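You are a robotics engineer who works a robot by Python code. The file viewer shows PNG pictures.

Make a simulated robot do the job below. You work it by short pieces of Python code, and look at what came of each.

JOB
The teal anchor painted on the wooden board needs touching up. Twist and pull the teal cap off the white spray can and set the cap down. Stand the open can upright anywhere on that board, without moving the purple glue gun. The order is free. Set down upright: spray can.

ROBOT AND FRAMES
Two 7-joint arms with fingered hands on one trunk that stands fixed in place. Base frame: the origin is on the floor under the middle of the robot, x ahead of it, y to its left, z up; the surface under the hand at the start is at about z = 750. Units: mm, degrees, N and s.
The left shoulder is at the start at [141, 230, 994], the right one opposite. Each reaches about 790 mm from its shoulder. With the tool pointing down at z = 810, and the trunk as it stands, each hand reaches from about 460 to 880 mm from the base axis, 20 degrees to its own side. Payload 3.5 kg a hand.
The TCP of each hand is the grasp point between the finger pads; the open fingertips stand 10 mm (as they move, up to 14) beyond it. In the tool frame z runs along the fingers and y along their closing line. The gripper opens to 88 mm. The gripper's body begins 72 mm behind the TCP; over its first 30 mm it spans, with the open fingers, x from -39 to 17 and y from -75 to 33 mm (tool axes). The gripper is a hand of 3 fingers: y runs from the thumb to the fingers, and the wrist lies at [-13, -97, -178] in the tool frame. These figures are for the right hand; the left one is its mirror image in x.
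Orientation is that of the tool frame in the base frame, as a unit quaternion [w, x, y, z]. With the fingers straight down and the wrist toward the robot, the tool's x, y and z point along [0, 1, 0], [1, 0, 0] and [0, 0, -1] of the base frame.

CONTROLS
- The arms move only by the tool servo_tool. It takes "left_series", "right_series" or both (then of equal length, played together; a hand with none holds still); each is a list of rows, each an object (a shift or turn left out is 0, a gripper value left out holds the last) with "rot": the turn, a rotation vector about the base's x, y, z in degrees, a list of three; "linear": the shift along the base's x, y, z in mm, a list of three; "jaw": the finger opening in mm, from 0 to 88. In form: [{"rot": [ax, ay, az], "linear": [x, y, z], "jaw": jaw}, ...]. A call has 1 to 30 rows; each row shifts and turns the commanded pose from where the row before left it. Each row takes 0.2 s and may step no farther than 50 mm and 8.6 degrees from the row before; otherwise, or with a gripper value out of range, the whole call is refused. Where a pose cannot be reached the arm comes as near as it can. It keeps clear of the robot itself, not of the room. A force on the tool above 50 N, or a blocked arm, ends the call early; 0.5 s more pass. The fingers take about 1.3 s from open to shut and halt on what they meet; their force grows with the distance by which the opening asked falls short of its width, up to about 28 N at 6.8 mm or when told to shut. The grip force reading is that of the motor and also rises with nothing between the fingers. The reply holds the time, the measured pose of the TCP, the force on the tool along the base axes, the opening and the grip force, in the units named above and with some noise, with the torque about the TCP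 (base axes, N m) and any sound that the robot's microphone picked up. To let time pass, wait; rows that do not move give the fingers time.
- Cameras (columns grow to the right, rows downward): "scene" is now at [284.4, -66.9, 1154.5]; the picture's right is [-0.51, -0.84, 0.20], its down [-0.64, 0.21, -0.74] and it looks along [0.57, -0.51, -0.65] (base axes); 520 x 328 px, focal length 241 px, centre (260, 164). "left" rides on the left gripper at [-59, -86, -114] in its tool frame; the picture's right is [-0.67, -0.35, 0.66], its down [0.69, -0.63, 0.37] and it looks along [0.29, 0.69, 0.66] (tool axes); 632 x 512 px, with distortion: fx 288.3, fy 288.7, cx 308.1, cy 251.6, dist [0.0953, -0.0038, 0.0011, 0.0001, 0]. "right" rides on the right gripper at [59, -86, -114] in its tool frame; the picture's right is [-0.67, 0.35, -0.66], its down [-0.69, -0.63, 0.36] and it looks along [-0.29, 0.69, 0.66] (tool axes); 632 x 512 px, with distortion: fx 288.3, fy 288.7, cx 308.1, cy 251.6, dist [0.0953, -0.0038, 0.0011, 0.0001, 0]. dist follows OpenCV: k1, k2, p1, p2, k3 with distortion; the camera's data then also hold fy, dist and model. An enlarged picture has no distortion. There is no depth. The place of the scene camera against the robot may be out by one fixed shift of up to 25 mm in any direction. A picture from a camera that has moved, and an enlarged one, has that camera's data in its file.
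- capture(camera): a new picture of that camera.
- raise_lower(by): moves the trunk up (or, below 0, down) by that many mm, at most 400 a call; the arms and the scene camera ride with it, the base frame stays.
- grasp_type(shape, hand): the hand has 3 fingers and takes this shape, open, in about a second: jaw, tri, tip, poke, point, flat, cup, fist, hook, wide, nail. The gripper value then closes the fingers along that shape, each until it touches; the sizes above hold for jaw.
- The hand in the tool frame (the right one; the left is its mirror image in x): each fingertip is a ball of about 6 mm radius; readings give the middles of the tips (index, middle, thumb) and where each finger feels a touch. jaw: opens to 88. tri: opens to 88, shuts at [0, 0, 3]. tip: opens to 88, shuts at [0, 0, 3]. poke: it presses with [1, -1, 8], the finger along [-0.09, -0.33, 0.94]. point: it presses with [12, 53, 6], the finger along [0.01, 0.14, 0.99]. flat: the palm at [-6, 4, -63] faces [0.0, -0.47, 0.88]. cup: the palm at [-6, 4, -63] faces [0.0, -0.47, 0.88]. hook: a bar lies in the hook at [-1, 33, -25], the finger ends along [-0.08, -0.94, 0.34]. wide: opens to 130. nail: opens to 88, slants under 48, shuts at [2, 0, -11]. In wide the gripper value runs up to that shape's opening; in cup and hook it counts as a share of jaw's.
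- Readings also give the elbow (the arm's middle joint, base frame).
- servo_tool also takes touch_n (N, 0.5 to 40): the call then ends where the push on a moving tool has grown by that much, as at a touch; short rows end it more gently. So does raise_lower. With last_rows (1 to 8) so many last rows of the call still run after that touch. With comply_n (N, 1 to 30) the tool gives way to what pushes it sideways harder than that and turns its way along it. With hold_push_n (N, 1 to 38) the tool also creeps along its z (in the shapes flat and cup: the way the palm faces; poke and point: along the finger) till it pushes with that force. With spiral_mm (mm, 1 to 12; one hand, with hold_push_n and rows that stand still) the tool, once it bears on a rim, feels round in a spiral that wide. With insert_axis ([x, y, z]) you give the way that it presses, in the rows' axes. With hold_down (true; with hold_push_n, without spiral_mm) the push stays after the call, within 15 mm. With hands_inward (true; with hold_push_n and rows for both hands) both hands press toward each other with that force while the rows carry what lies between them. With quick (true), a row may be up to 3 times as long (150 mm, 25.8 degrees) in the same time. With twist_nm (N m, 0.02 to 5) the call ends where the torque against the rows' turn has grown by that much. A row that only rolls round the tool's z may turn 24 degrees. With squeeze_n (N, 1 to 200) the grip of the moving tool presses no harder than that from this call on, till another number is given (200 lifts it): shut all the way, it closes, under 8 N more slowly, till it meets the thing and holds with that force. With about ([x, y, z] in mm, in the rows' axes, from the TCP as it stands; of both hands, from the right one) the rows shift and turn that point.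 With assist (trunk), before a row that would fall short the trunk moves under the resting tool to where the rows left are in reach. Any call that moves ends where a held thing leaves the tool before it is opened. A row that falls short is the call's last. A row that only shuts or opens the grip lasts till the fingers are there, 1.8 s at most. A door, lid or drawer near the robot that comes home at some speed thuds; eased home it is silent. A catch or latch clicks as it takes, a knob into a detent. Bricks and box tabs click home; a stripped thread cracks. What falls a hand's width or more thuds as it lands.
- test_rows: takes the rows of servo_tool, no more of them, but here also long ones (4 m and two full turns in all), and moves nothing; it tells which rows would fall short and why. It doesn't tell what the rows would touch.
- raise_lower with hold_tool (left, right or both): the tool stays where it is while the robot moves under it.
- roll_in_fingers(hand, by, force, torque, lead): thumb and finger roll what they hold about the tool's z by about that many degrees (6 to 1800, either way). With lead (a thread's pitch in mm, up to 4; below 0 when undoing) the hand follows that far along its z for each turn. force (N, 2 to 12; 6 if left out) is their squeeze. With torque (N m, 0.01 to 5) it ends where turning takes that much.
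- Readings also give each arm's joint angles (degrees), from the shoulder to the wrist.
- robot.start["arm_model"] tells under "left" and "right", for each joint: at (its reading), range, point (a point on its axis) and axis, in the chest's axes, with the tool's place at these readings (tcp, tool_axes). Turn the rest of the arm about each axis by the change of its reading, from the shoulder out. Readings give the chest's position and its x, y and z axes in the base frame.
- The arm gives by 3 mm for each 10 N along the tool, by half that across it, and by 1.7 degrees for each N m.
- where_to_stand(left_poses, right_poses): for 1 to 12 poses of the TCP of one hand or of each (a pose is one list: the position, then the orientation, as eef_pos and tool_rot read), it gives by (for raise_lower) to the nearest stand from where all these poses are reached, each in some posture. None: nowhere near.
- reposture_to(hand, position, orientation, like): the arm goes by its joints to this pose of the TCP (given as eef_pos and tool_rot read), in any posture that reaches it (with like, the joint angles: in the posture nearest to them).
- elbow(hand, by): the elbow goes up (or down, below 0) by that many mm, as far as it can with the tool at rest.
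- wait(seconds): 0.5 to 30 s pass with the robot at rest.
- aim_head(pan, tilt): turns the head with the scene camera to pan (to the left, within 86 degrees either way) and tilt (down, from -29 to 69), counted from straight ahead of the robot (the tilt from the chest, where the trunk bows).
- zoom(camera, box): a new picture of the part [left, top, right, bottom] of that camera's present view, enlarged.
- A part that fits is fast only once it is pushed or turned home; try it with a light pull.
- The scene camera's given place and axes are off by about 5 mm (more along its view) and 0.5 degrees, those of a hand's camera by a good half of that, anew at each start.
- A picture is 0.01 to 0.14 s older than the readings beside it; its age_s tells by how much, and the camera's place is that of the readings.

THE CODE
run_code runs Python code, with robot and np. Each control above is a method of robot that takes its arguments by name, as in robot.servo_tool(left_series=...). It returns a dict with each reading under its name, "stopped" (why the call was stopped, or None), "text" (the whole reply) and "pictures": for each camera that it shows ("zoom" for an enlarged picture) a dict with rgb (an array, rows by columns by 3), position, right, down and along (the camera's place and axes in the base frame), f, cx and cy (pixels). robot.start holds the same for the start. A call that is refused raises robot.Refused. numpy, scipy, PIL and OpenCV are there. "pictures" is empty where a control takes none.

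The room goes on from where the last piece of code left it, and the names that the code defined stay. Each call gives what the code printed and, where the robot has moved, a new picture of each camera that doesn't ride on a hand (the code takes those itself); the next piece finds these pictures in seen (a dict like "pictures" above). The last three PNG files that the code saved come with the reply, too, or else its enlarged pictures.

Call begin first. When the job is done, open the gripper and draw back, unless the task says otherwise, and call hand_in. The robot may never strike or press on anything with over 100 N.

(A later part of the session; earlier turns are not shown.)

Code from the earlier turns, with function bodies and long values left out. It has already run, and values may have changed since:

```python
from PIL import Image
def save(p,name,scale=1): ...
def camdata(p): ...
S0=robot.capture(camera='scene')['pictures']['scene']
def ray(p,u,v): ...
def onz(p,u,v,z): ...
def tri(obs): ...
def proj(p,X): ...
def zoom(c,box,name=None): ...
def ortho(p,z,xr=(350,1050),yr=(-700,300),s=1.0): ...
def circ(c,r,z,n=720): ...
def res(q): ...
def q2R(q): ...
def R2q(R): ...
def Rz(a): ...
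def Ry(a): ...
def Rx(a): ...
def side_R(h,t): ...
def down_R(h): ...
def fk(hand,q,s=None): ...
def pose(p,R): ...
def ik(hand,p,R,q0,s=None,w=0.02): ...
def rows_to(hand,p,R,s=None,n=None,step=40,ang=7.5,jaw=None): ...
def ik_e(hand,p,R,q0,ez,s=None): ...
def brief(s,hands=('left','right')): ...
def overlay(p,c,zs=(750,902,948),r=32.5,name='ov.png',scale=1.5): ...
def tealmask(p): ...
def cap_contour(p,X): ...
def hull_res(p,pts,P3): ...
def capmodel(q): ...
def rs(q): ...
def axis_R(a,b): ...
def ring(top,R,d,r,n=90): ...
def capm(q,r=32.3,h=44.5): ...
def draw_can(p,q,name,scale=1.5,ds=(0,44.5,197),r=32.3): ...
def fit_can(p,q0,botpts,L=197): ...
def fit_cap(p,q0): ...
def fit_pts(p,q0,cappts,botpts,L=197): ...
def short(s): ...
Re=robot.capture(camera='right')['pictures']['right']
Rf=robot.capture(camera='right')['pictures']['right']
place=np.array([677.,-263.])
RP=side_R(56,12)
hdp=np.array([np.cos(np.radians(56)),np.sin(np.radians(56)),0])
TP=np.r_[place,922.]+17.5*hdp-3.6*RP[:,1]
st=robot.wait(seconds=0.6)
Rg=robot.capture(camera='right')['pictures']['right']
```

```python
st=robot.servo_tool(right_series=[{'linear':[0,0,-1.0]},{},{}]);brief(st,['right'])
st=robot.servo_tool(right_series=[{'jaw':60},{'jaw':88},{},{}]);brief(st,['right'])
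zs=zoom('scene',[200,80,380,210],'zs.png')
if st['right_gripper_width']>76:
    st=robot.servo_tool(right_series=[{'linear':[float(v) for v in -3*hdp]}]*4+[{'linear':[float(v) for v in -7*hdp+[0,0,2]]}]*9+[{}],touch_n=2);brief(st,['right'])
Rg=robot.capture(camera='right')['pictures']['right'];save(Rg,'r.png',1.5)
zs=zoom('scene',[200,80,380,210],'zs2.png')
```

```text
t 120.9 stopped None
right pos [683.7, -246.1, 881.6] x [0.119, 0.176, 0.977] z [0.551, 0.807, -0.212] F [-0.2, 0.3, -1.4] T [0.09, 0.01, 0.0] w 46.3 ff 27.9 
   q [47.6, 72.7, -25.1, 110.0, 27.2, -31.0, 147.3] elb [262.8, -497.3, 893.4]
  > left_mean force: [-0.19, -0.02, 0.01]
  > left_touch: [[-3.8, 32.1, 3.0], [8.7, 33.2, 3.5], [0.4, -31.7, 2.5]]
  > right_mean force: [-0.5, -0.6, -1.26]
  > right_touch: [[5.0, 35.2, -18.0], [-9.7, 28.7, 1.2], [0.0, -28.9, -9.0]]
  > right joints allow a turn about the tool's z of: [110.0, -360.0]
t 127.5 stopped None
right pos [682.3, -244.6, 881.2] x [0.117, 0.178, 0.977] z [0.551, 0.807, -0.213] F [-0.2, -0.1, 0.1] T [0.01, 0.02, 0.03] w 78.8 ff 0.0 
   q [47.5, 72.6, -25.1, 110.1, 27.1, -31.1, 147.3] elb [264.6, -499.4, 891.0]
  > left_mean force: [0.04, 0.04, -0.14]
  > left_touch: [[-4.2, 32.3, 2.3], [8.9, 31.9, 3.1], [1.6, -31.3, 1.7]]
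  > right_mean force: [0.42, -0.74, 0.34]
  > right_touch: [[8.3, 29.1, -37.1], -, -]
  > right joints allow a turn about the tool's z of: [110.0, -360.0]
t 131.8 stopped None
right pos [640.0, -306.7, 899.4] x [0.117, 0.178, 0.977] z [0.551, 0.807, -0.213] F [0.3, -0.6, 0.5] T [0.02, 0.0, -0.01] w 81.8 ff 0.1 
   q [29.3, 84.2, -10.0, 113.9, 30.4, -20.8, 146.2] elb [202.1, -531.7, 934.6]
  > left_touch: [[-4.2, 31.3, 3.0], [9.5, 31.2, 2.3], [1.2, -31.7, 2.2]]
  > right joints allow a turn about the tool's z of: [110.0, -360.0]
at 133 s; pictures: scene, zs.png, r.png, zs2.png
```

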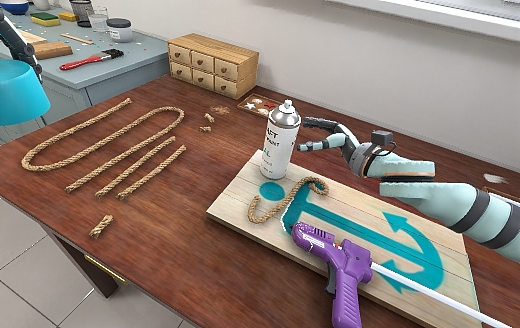

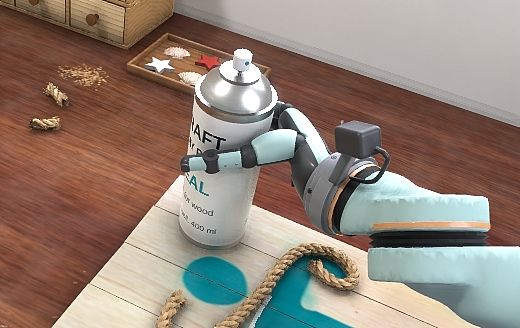

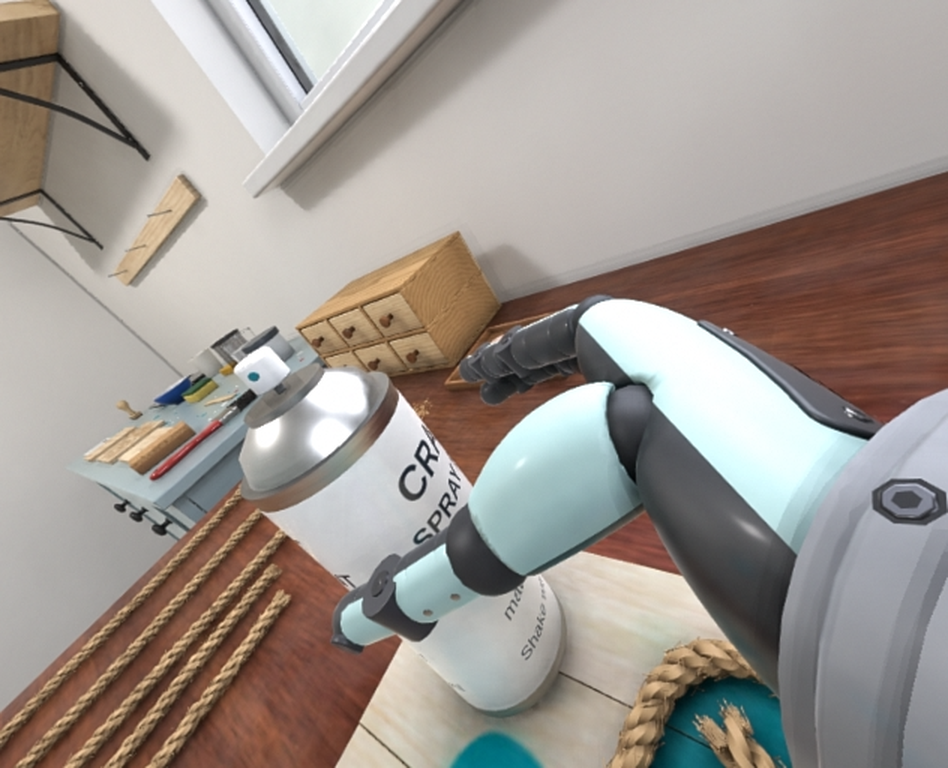

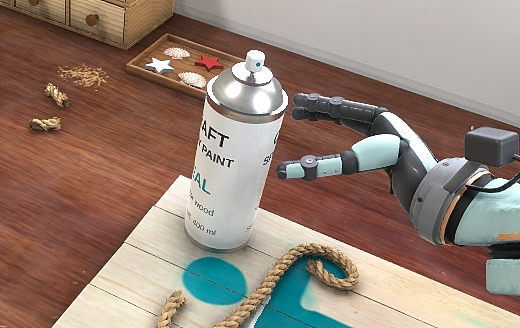

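```python
st=robot.servo_tool(right_series=rows_to('right',[632,-335,950],RP,step=12));brief(st,['right'])
st=robot.servo_tool(right_series=rows_to('right',[620,-390,1050],side_R(50,22),step=20));brief(st,['right'])
RL3=down_R(-20)
rows=rows_to('left',[635,-25,900],RL3,step=18)
print(robot.test_rows(left_series=rows+[{'linear':[0,0,-130]}])['text'])
st=robot.servo_tool(left_series=rows);brief(st,['left'])
st=robot.servo_tool(left_series=rows_to('left',[635,-25,800],RL3,step=14)+[{}]);brief(st,['left'])
Lh=robot.capture(camera='left')['pictures']['left'];save(Lh,'l.png',1.5)
zs=zoom('scene',[90,120,280,260],'zs.png')
```

```text
t 136.7 stopped None
right pos [634.1, -334.6, 951.0] x [0.114, 0.169, 0.979] z [0.546, 0.813, -0.204] F [0.4, 0.0, 0.6] T [-0.02, 0.02, 0.01] w 81.8 ff 0.1 
   q [21.8, 96.7, -2.0, 111.7, 36.6, -12.0, 147.5] elb [182.9, -536.5, 997.6]
  > left_touch: [[-4.8, 31.4, 4.1], [9.1, 31.8, 3.6], [-0.5, -31.8, 1.6]]
  > right joints allow a turn about the tool's z of: [10.0, -360.0]
t 139.2 stopped None
right pos [619.3, -390.5, 1048.7] x [0.244, 0.283, 0.928] z [0.598, 0.709, -0.373] F [0.0, 0.3, -0.3] T [-0.01, 0.02, 0.0] w 81.8 ff 0.0 
   q [-9.9, 102.6, 47.0, 103.8, 95.6, -35.5, 105.2] elb [164.1, -534.8, 1042.5]
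  > left_touch: [[-3.6, 31.9, 4.3], [8.2, 31.6, 3.4], [-0.3, -31.3, 1.7]]
  > right joints allow a turn about the tool's z of: [80.0, -20.0]
every row is in reach
left fingertips at the last pose, as now bent (base frame): [[665.0, -40.0, 766.0], [671.0, -27.0, 767.0], [602.0, -12.0, 767.0]]
t 142.7 stopped None
left pos [635.0, -22.2, 900.6] x [0.341, 0.94, -0.002] z [0.002, -0.003, -1.0] F [-0.1, -0.3, 0.4] T [-0.01, 0.01, -0.01] w 50.3 ff 28.3 
   q [110.0, 39.3, -61.3, 89.0, 93.0, -96.4, 82.9] elb [441.4, 285.8, 1013.8]
  > left_touch: [[-4.5, 32.3, 4.2], [7.9, 32.7, 3.9], [-0.3, -31.9, 1.5]]
  > left joints allow a turn about the tool's z of: [100.0, -90.0]
t 144.8 stopped None
left pos [634.4, -25.2, 798.5] x [0.341, 0.94, -0.001] z [0.001, -0.002, -1.0] F [0.3, -0.4, -0.5] T [-0.04, -0.01, -0.02] w 50.3 ff 28.2 
   q [99.6, 36.8, -65.2, 91.3, 79.1, -88.5, 83.7] elb [440.1, 289.5, 956.2]
  > left_touch: [[-4.5, 31.0, 3.9], [7.9, 31.7, 3.4], [-0.2, -32.0, 2.2]]
  > left joints allow a turn about the tool's z of: [100.0, -90.0]
at 146 s; pictures: scene, l.png, zs.png
```

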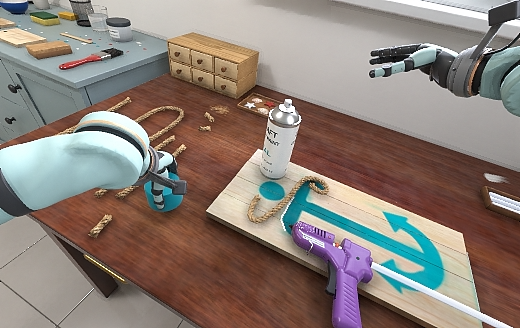

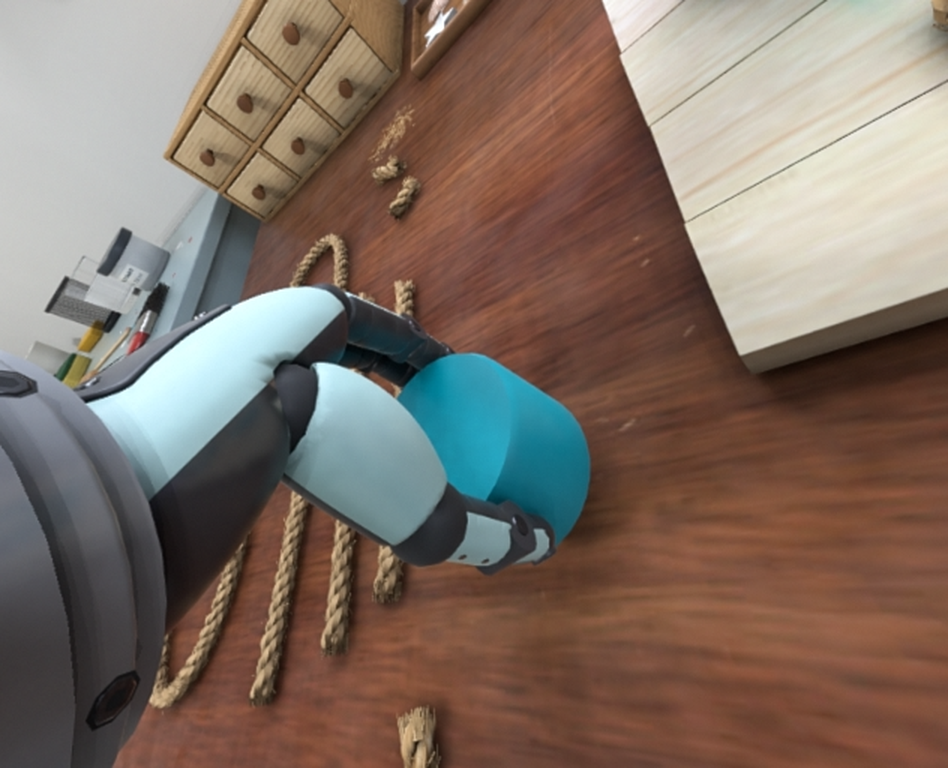

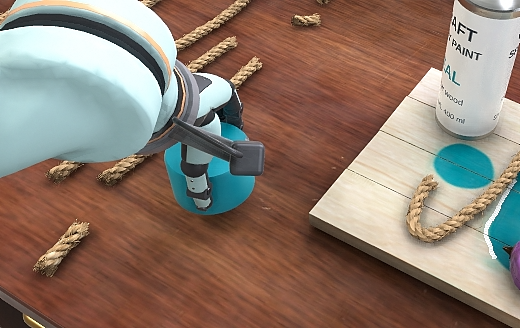

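```python
st=robot.servo_tool(left_series=[{'linear':[0,0,-3]}]*4+[{'linear':[0,0,-1.5]}]*14,touch_n=2.5);brief(st,['left'])
if st['stopped'] and 768<st['left_eef_pos'][2]<783:
    st=robot.servo_tool(left_series=[{'jaw':62},{'jaw':88},{},{}]);brief(st,['left'])
    Lh=robot.capture(camera='left')['pictures']['left'];save(Lh,'l.png',1.5)
    if st['left_gripper_width']>78:
        st=robot.servo_tool(left_series=[{'linear':[0,0,5]}]*8+[{'linear':[0,0,15]}]*5+[{}]);brief(st,['left'])
Lh=robot.capture(camera='left')['pictures']['left'];save(Lh,'l2.png',1.5)
```

```text
t 151.5 stopped stopped in row 15 (left hand): the force on the tool changed by as much as was asked; the commanded pose now lies on the row's line, as far along as the tool got
left pos [634.5, -26.4, 774.4] x [0.339, 0.941, -0.001] z [0.004, -0.002, -1.0] F [0.3, 0.5, 2.5] T [-0.02, -0.04, 0.0] w 50.2 ff 28.0 
   q [97.3, 35.7, -66.0, 90.4, 75.5, -86.2, 83.2] elb [439.9, 287.9, 941.1]
  > left_touch: [[-4.5, 31.2, 3.4], [9.0, 32.8, 2.8], [-1.5, -31.5, 2.6]]
  > left joints allow a turn about the tool's z of: [100.0, -90.0]
  > stopped in row 15 (left hand): the force on the tool changed by as much as was asked; the commanded pose now lies on the row's line, as far along as the tool got
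t 154.1 stopped None
left pos [634.1, -26.3, 772.9] x [0.341, 0.94, -0.001] z [0.001, -0.002, -1.0] F [0.3, -0.8, 1.1] T [0.0, -0.01, -0.04] w 86.7 ff 0.1 
   q [97.2, 35.7, -66.0, 90.4, 75.6, -86.2, 83.1] elb [439.9, 287.9, 941.1]
  > left_mean force: [0.01, 0.1, 0.31]
  > right_mean force: [-0.04, -0.07, 0.1]
  > left joints allow a turn about the tool's z of: [100.0, -90.0]
t 157.8 stopped None
left pos [635.9, -27.0, 888.7] x [0.341, 0.94, -0.003] z [-0.0, -0.003, -1.0] F [0.7, -0.7, -0.5] T [0.03, -0.01, -0.02] w 85.9 ff 0.1 
   q [108.8, 38.1, -61.3, 88.5, 91.4, -96.2, 82.9] elb [440.9, 283.9, 1005.1]
  > left joints allow a turn about the tool's z of: [100.0, -80.0]
at 158 s; pictures: scene, l.png, l2.png
```

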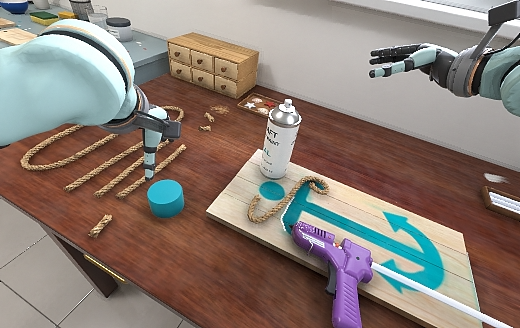

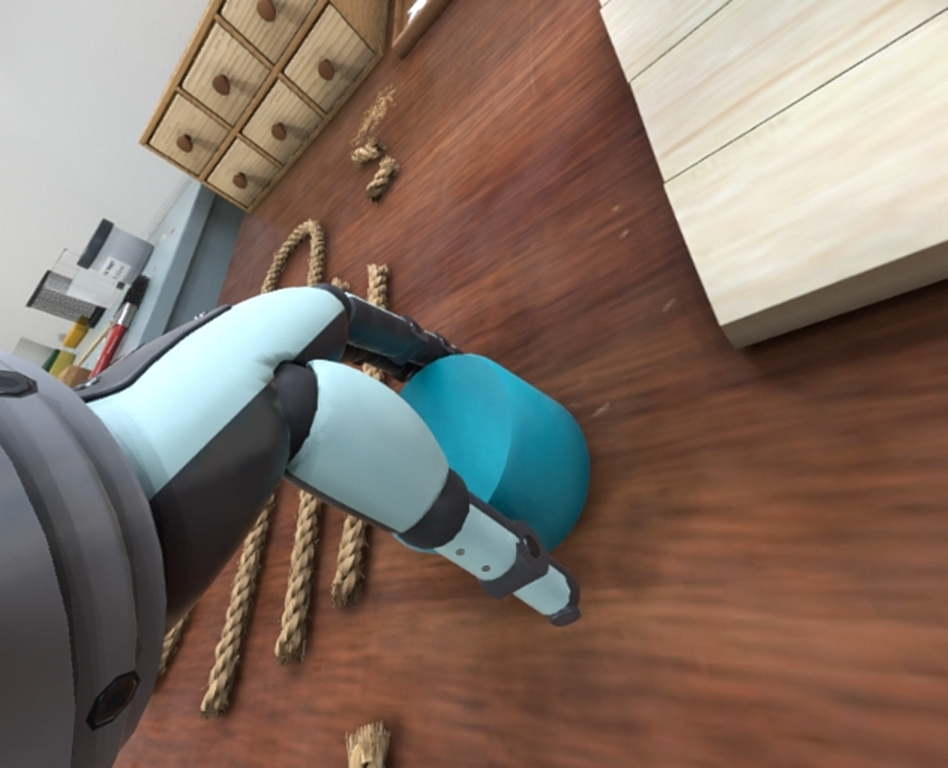

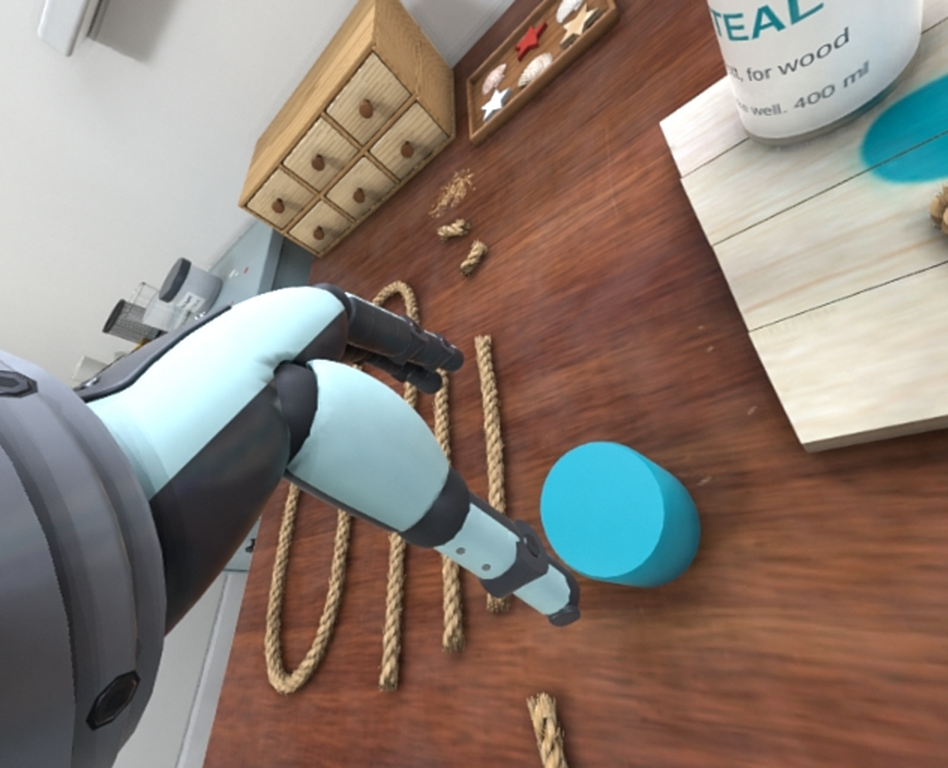

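```python
st=robot.servo_tool(left_series=rows_to('left',[570,110,1050],down_R(-30),step=25)+[{}]);brief(st)
st=robot.aim_head(pan=-33.4,tilt=22.7)
st=robot.wait(seconds=2)
SF=robot.capture(camera='scene')['pictures']['scene'];print(camdata(SF),camdata(S0))
Image.fromarray(np.vstack([S0['rgb'],SF['rgb']])).resize((936,1181),Image.LANCZOS).save('cmp.png')
LF=robot.capture(camera='left')['pictures']['left'];save(LF,'l.png',1.5)
zs=zoom('scene',[130,80,330,240],'zs.png')
```

```text
t 162.4 stopped None
left pos [569.5, 111.8, 1049.7] x [0.498, 0.867, 0.0] z [0.0, 0.0, -1.0] F [0.2, 0.8, -0.3] T [0.01, 0.0, -0.01] w 85.9 ff 0.0 
   q [117.7, 64.7, -49.8, 99.1, 124.5, -107.9, 69.1] elb [377.8, 394.4, 1082.5]
right pos [619.9, -390.8, 1049.2] x [0.244, 0.283, 0.928] z [0.598, 0.709, -0.373] F [-0.2, -0.3, 0.6] T [0.03, -0.02, 0.01] w 81.8 ff 0.1 
   q [-9.9, 102.5, 47.0, 103.8, 95.8, -35.7, 105.1] elb [159.1, -530.4, 1041.2]
  > left joints allow a turn about the tool's z of: [70.0, -100.0]
{'position': array([ 282.1,  -66.4, 1159.5]), 'right': array([-0.5, -0.8,  0.2]), 'down': array([-0.6,  0.2, -0.7]), 'along': array([ 0.6, -0.5, -0.6]), 'f': 241.3, 'cx': 260.0, 'cy': 164.0, 'age_s': 0.027} {'position': array([ 284.4,  -66.9, 1154.5]), 'right': array([-0.5, -0.8,  0.2]), 'down': array([-0.6,  0.2, -0.7]), 'along': array([ 0.6, -0.5, -0.6]), 'f': 241.3, 'cx': 260.0, 'cy': 164.0, 'age_s': 0.018}
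at 167 s; pictures: scene, cmp.png, l.png, zs.png
```

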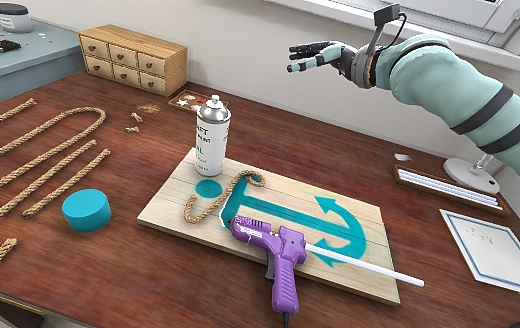

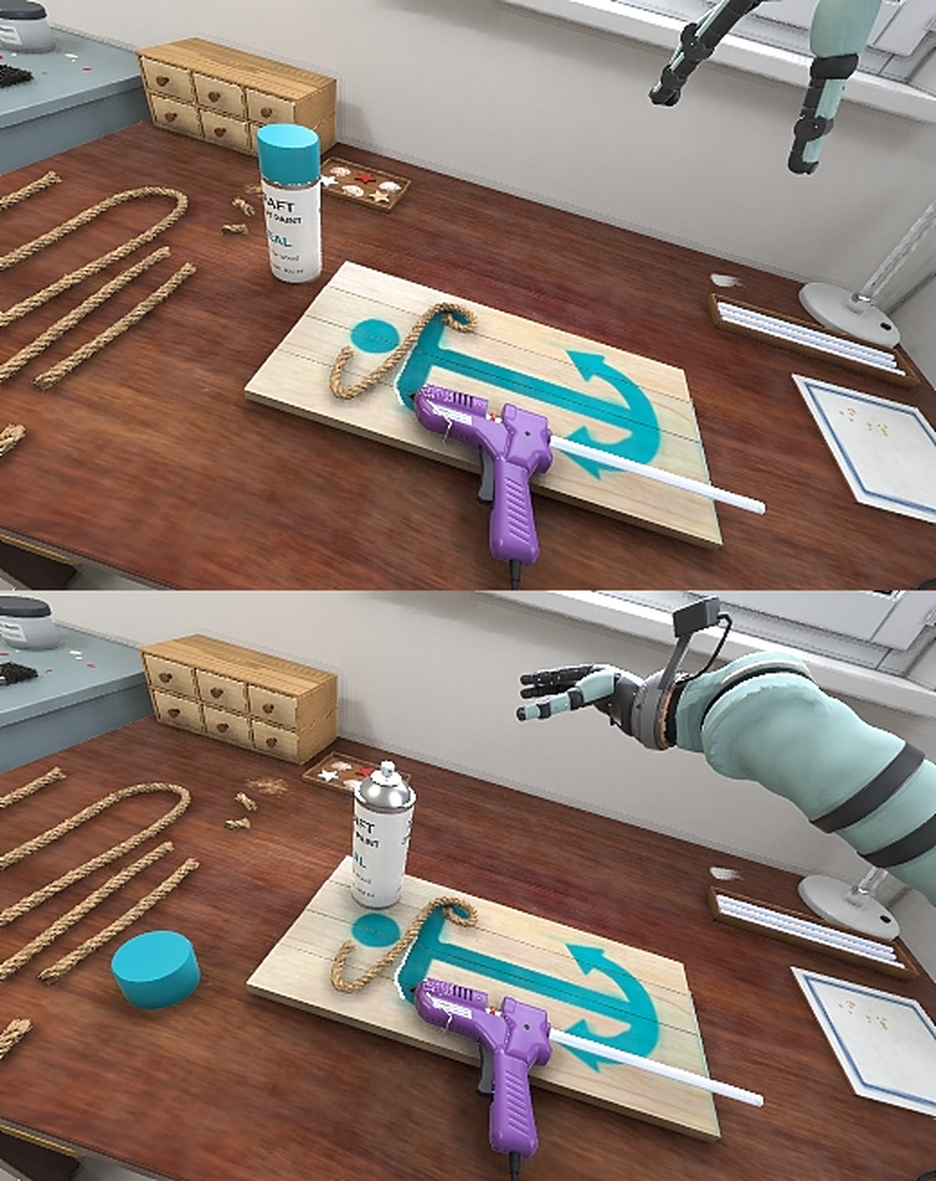

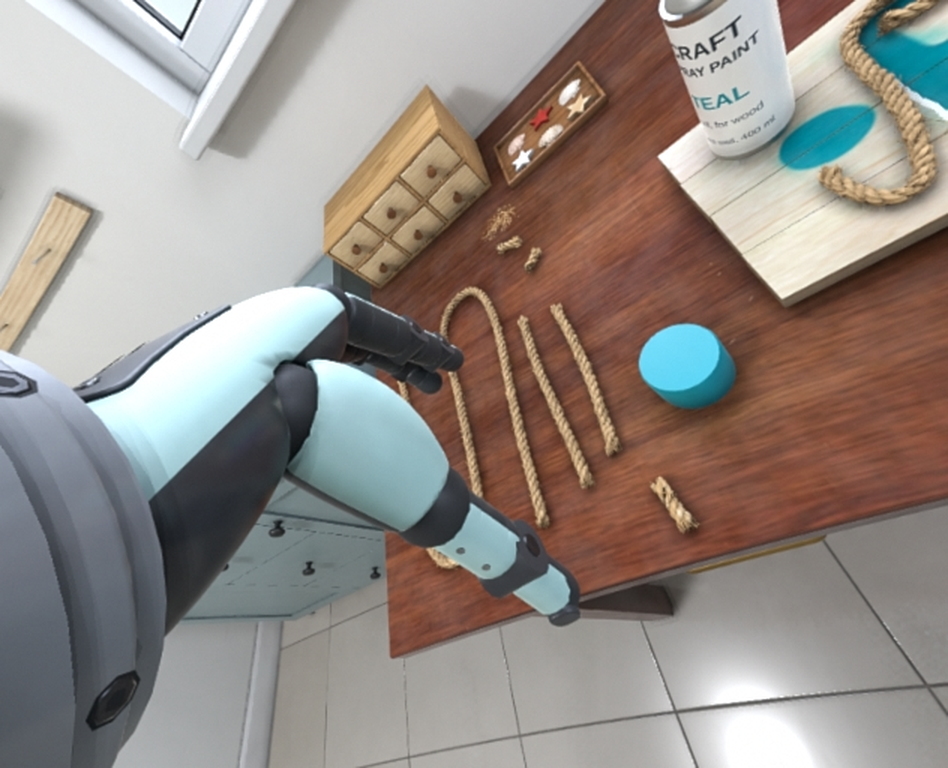

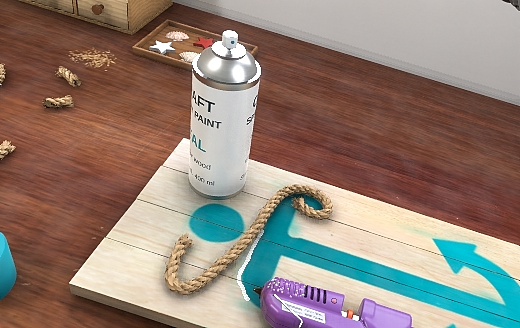

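Request:
hand_in()

```text
Handed in.
```

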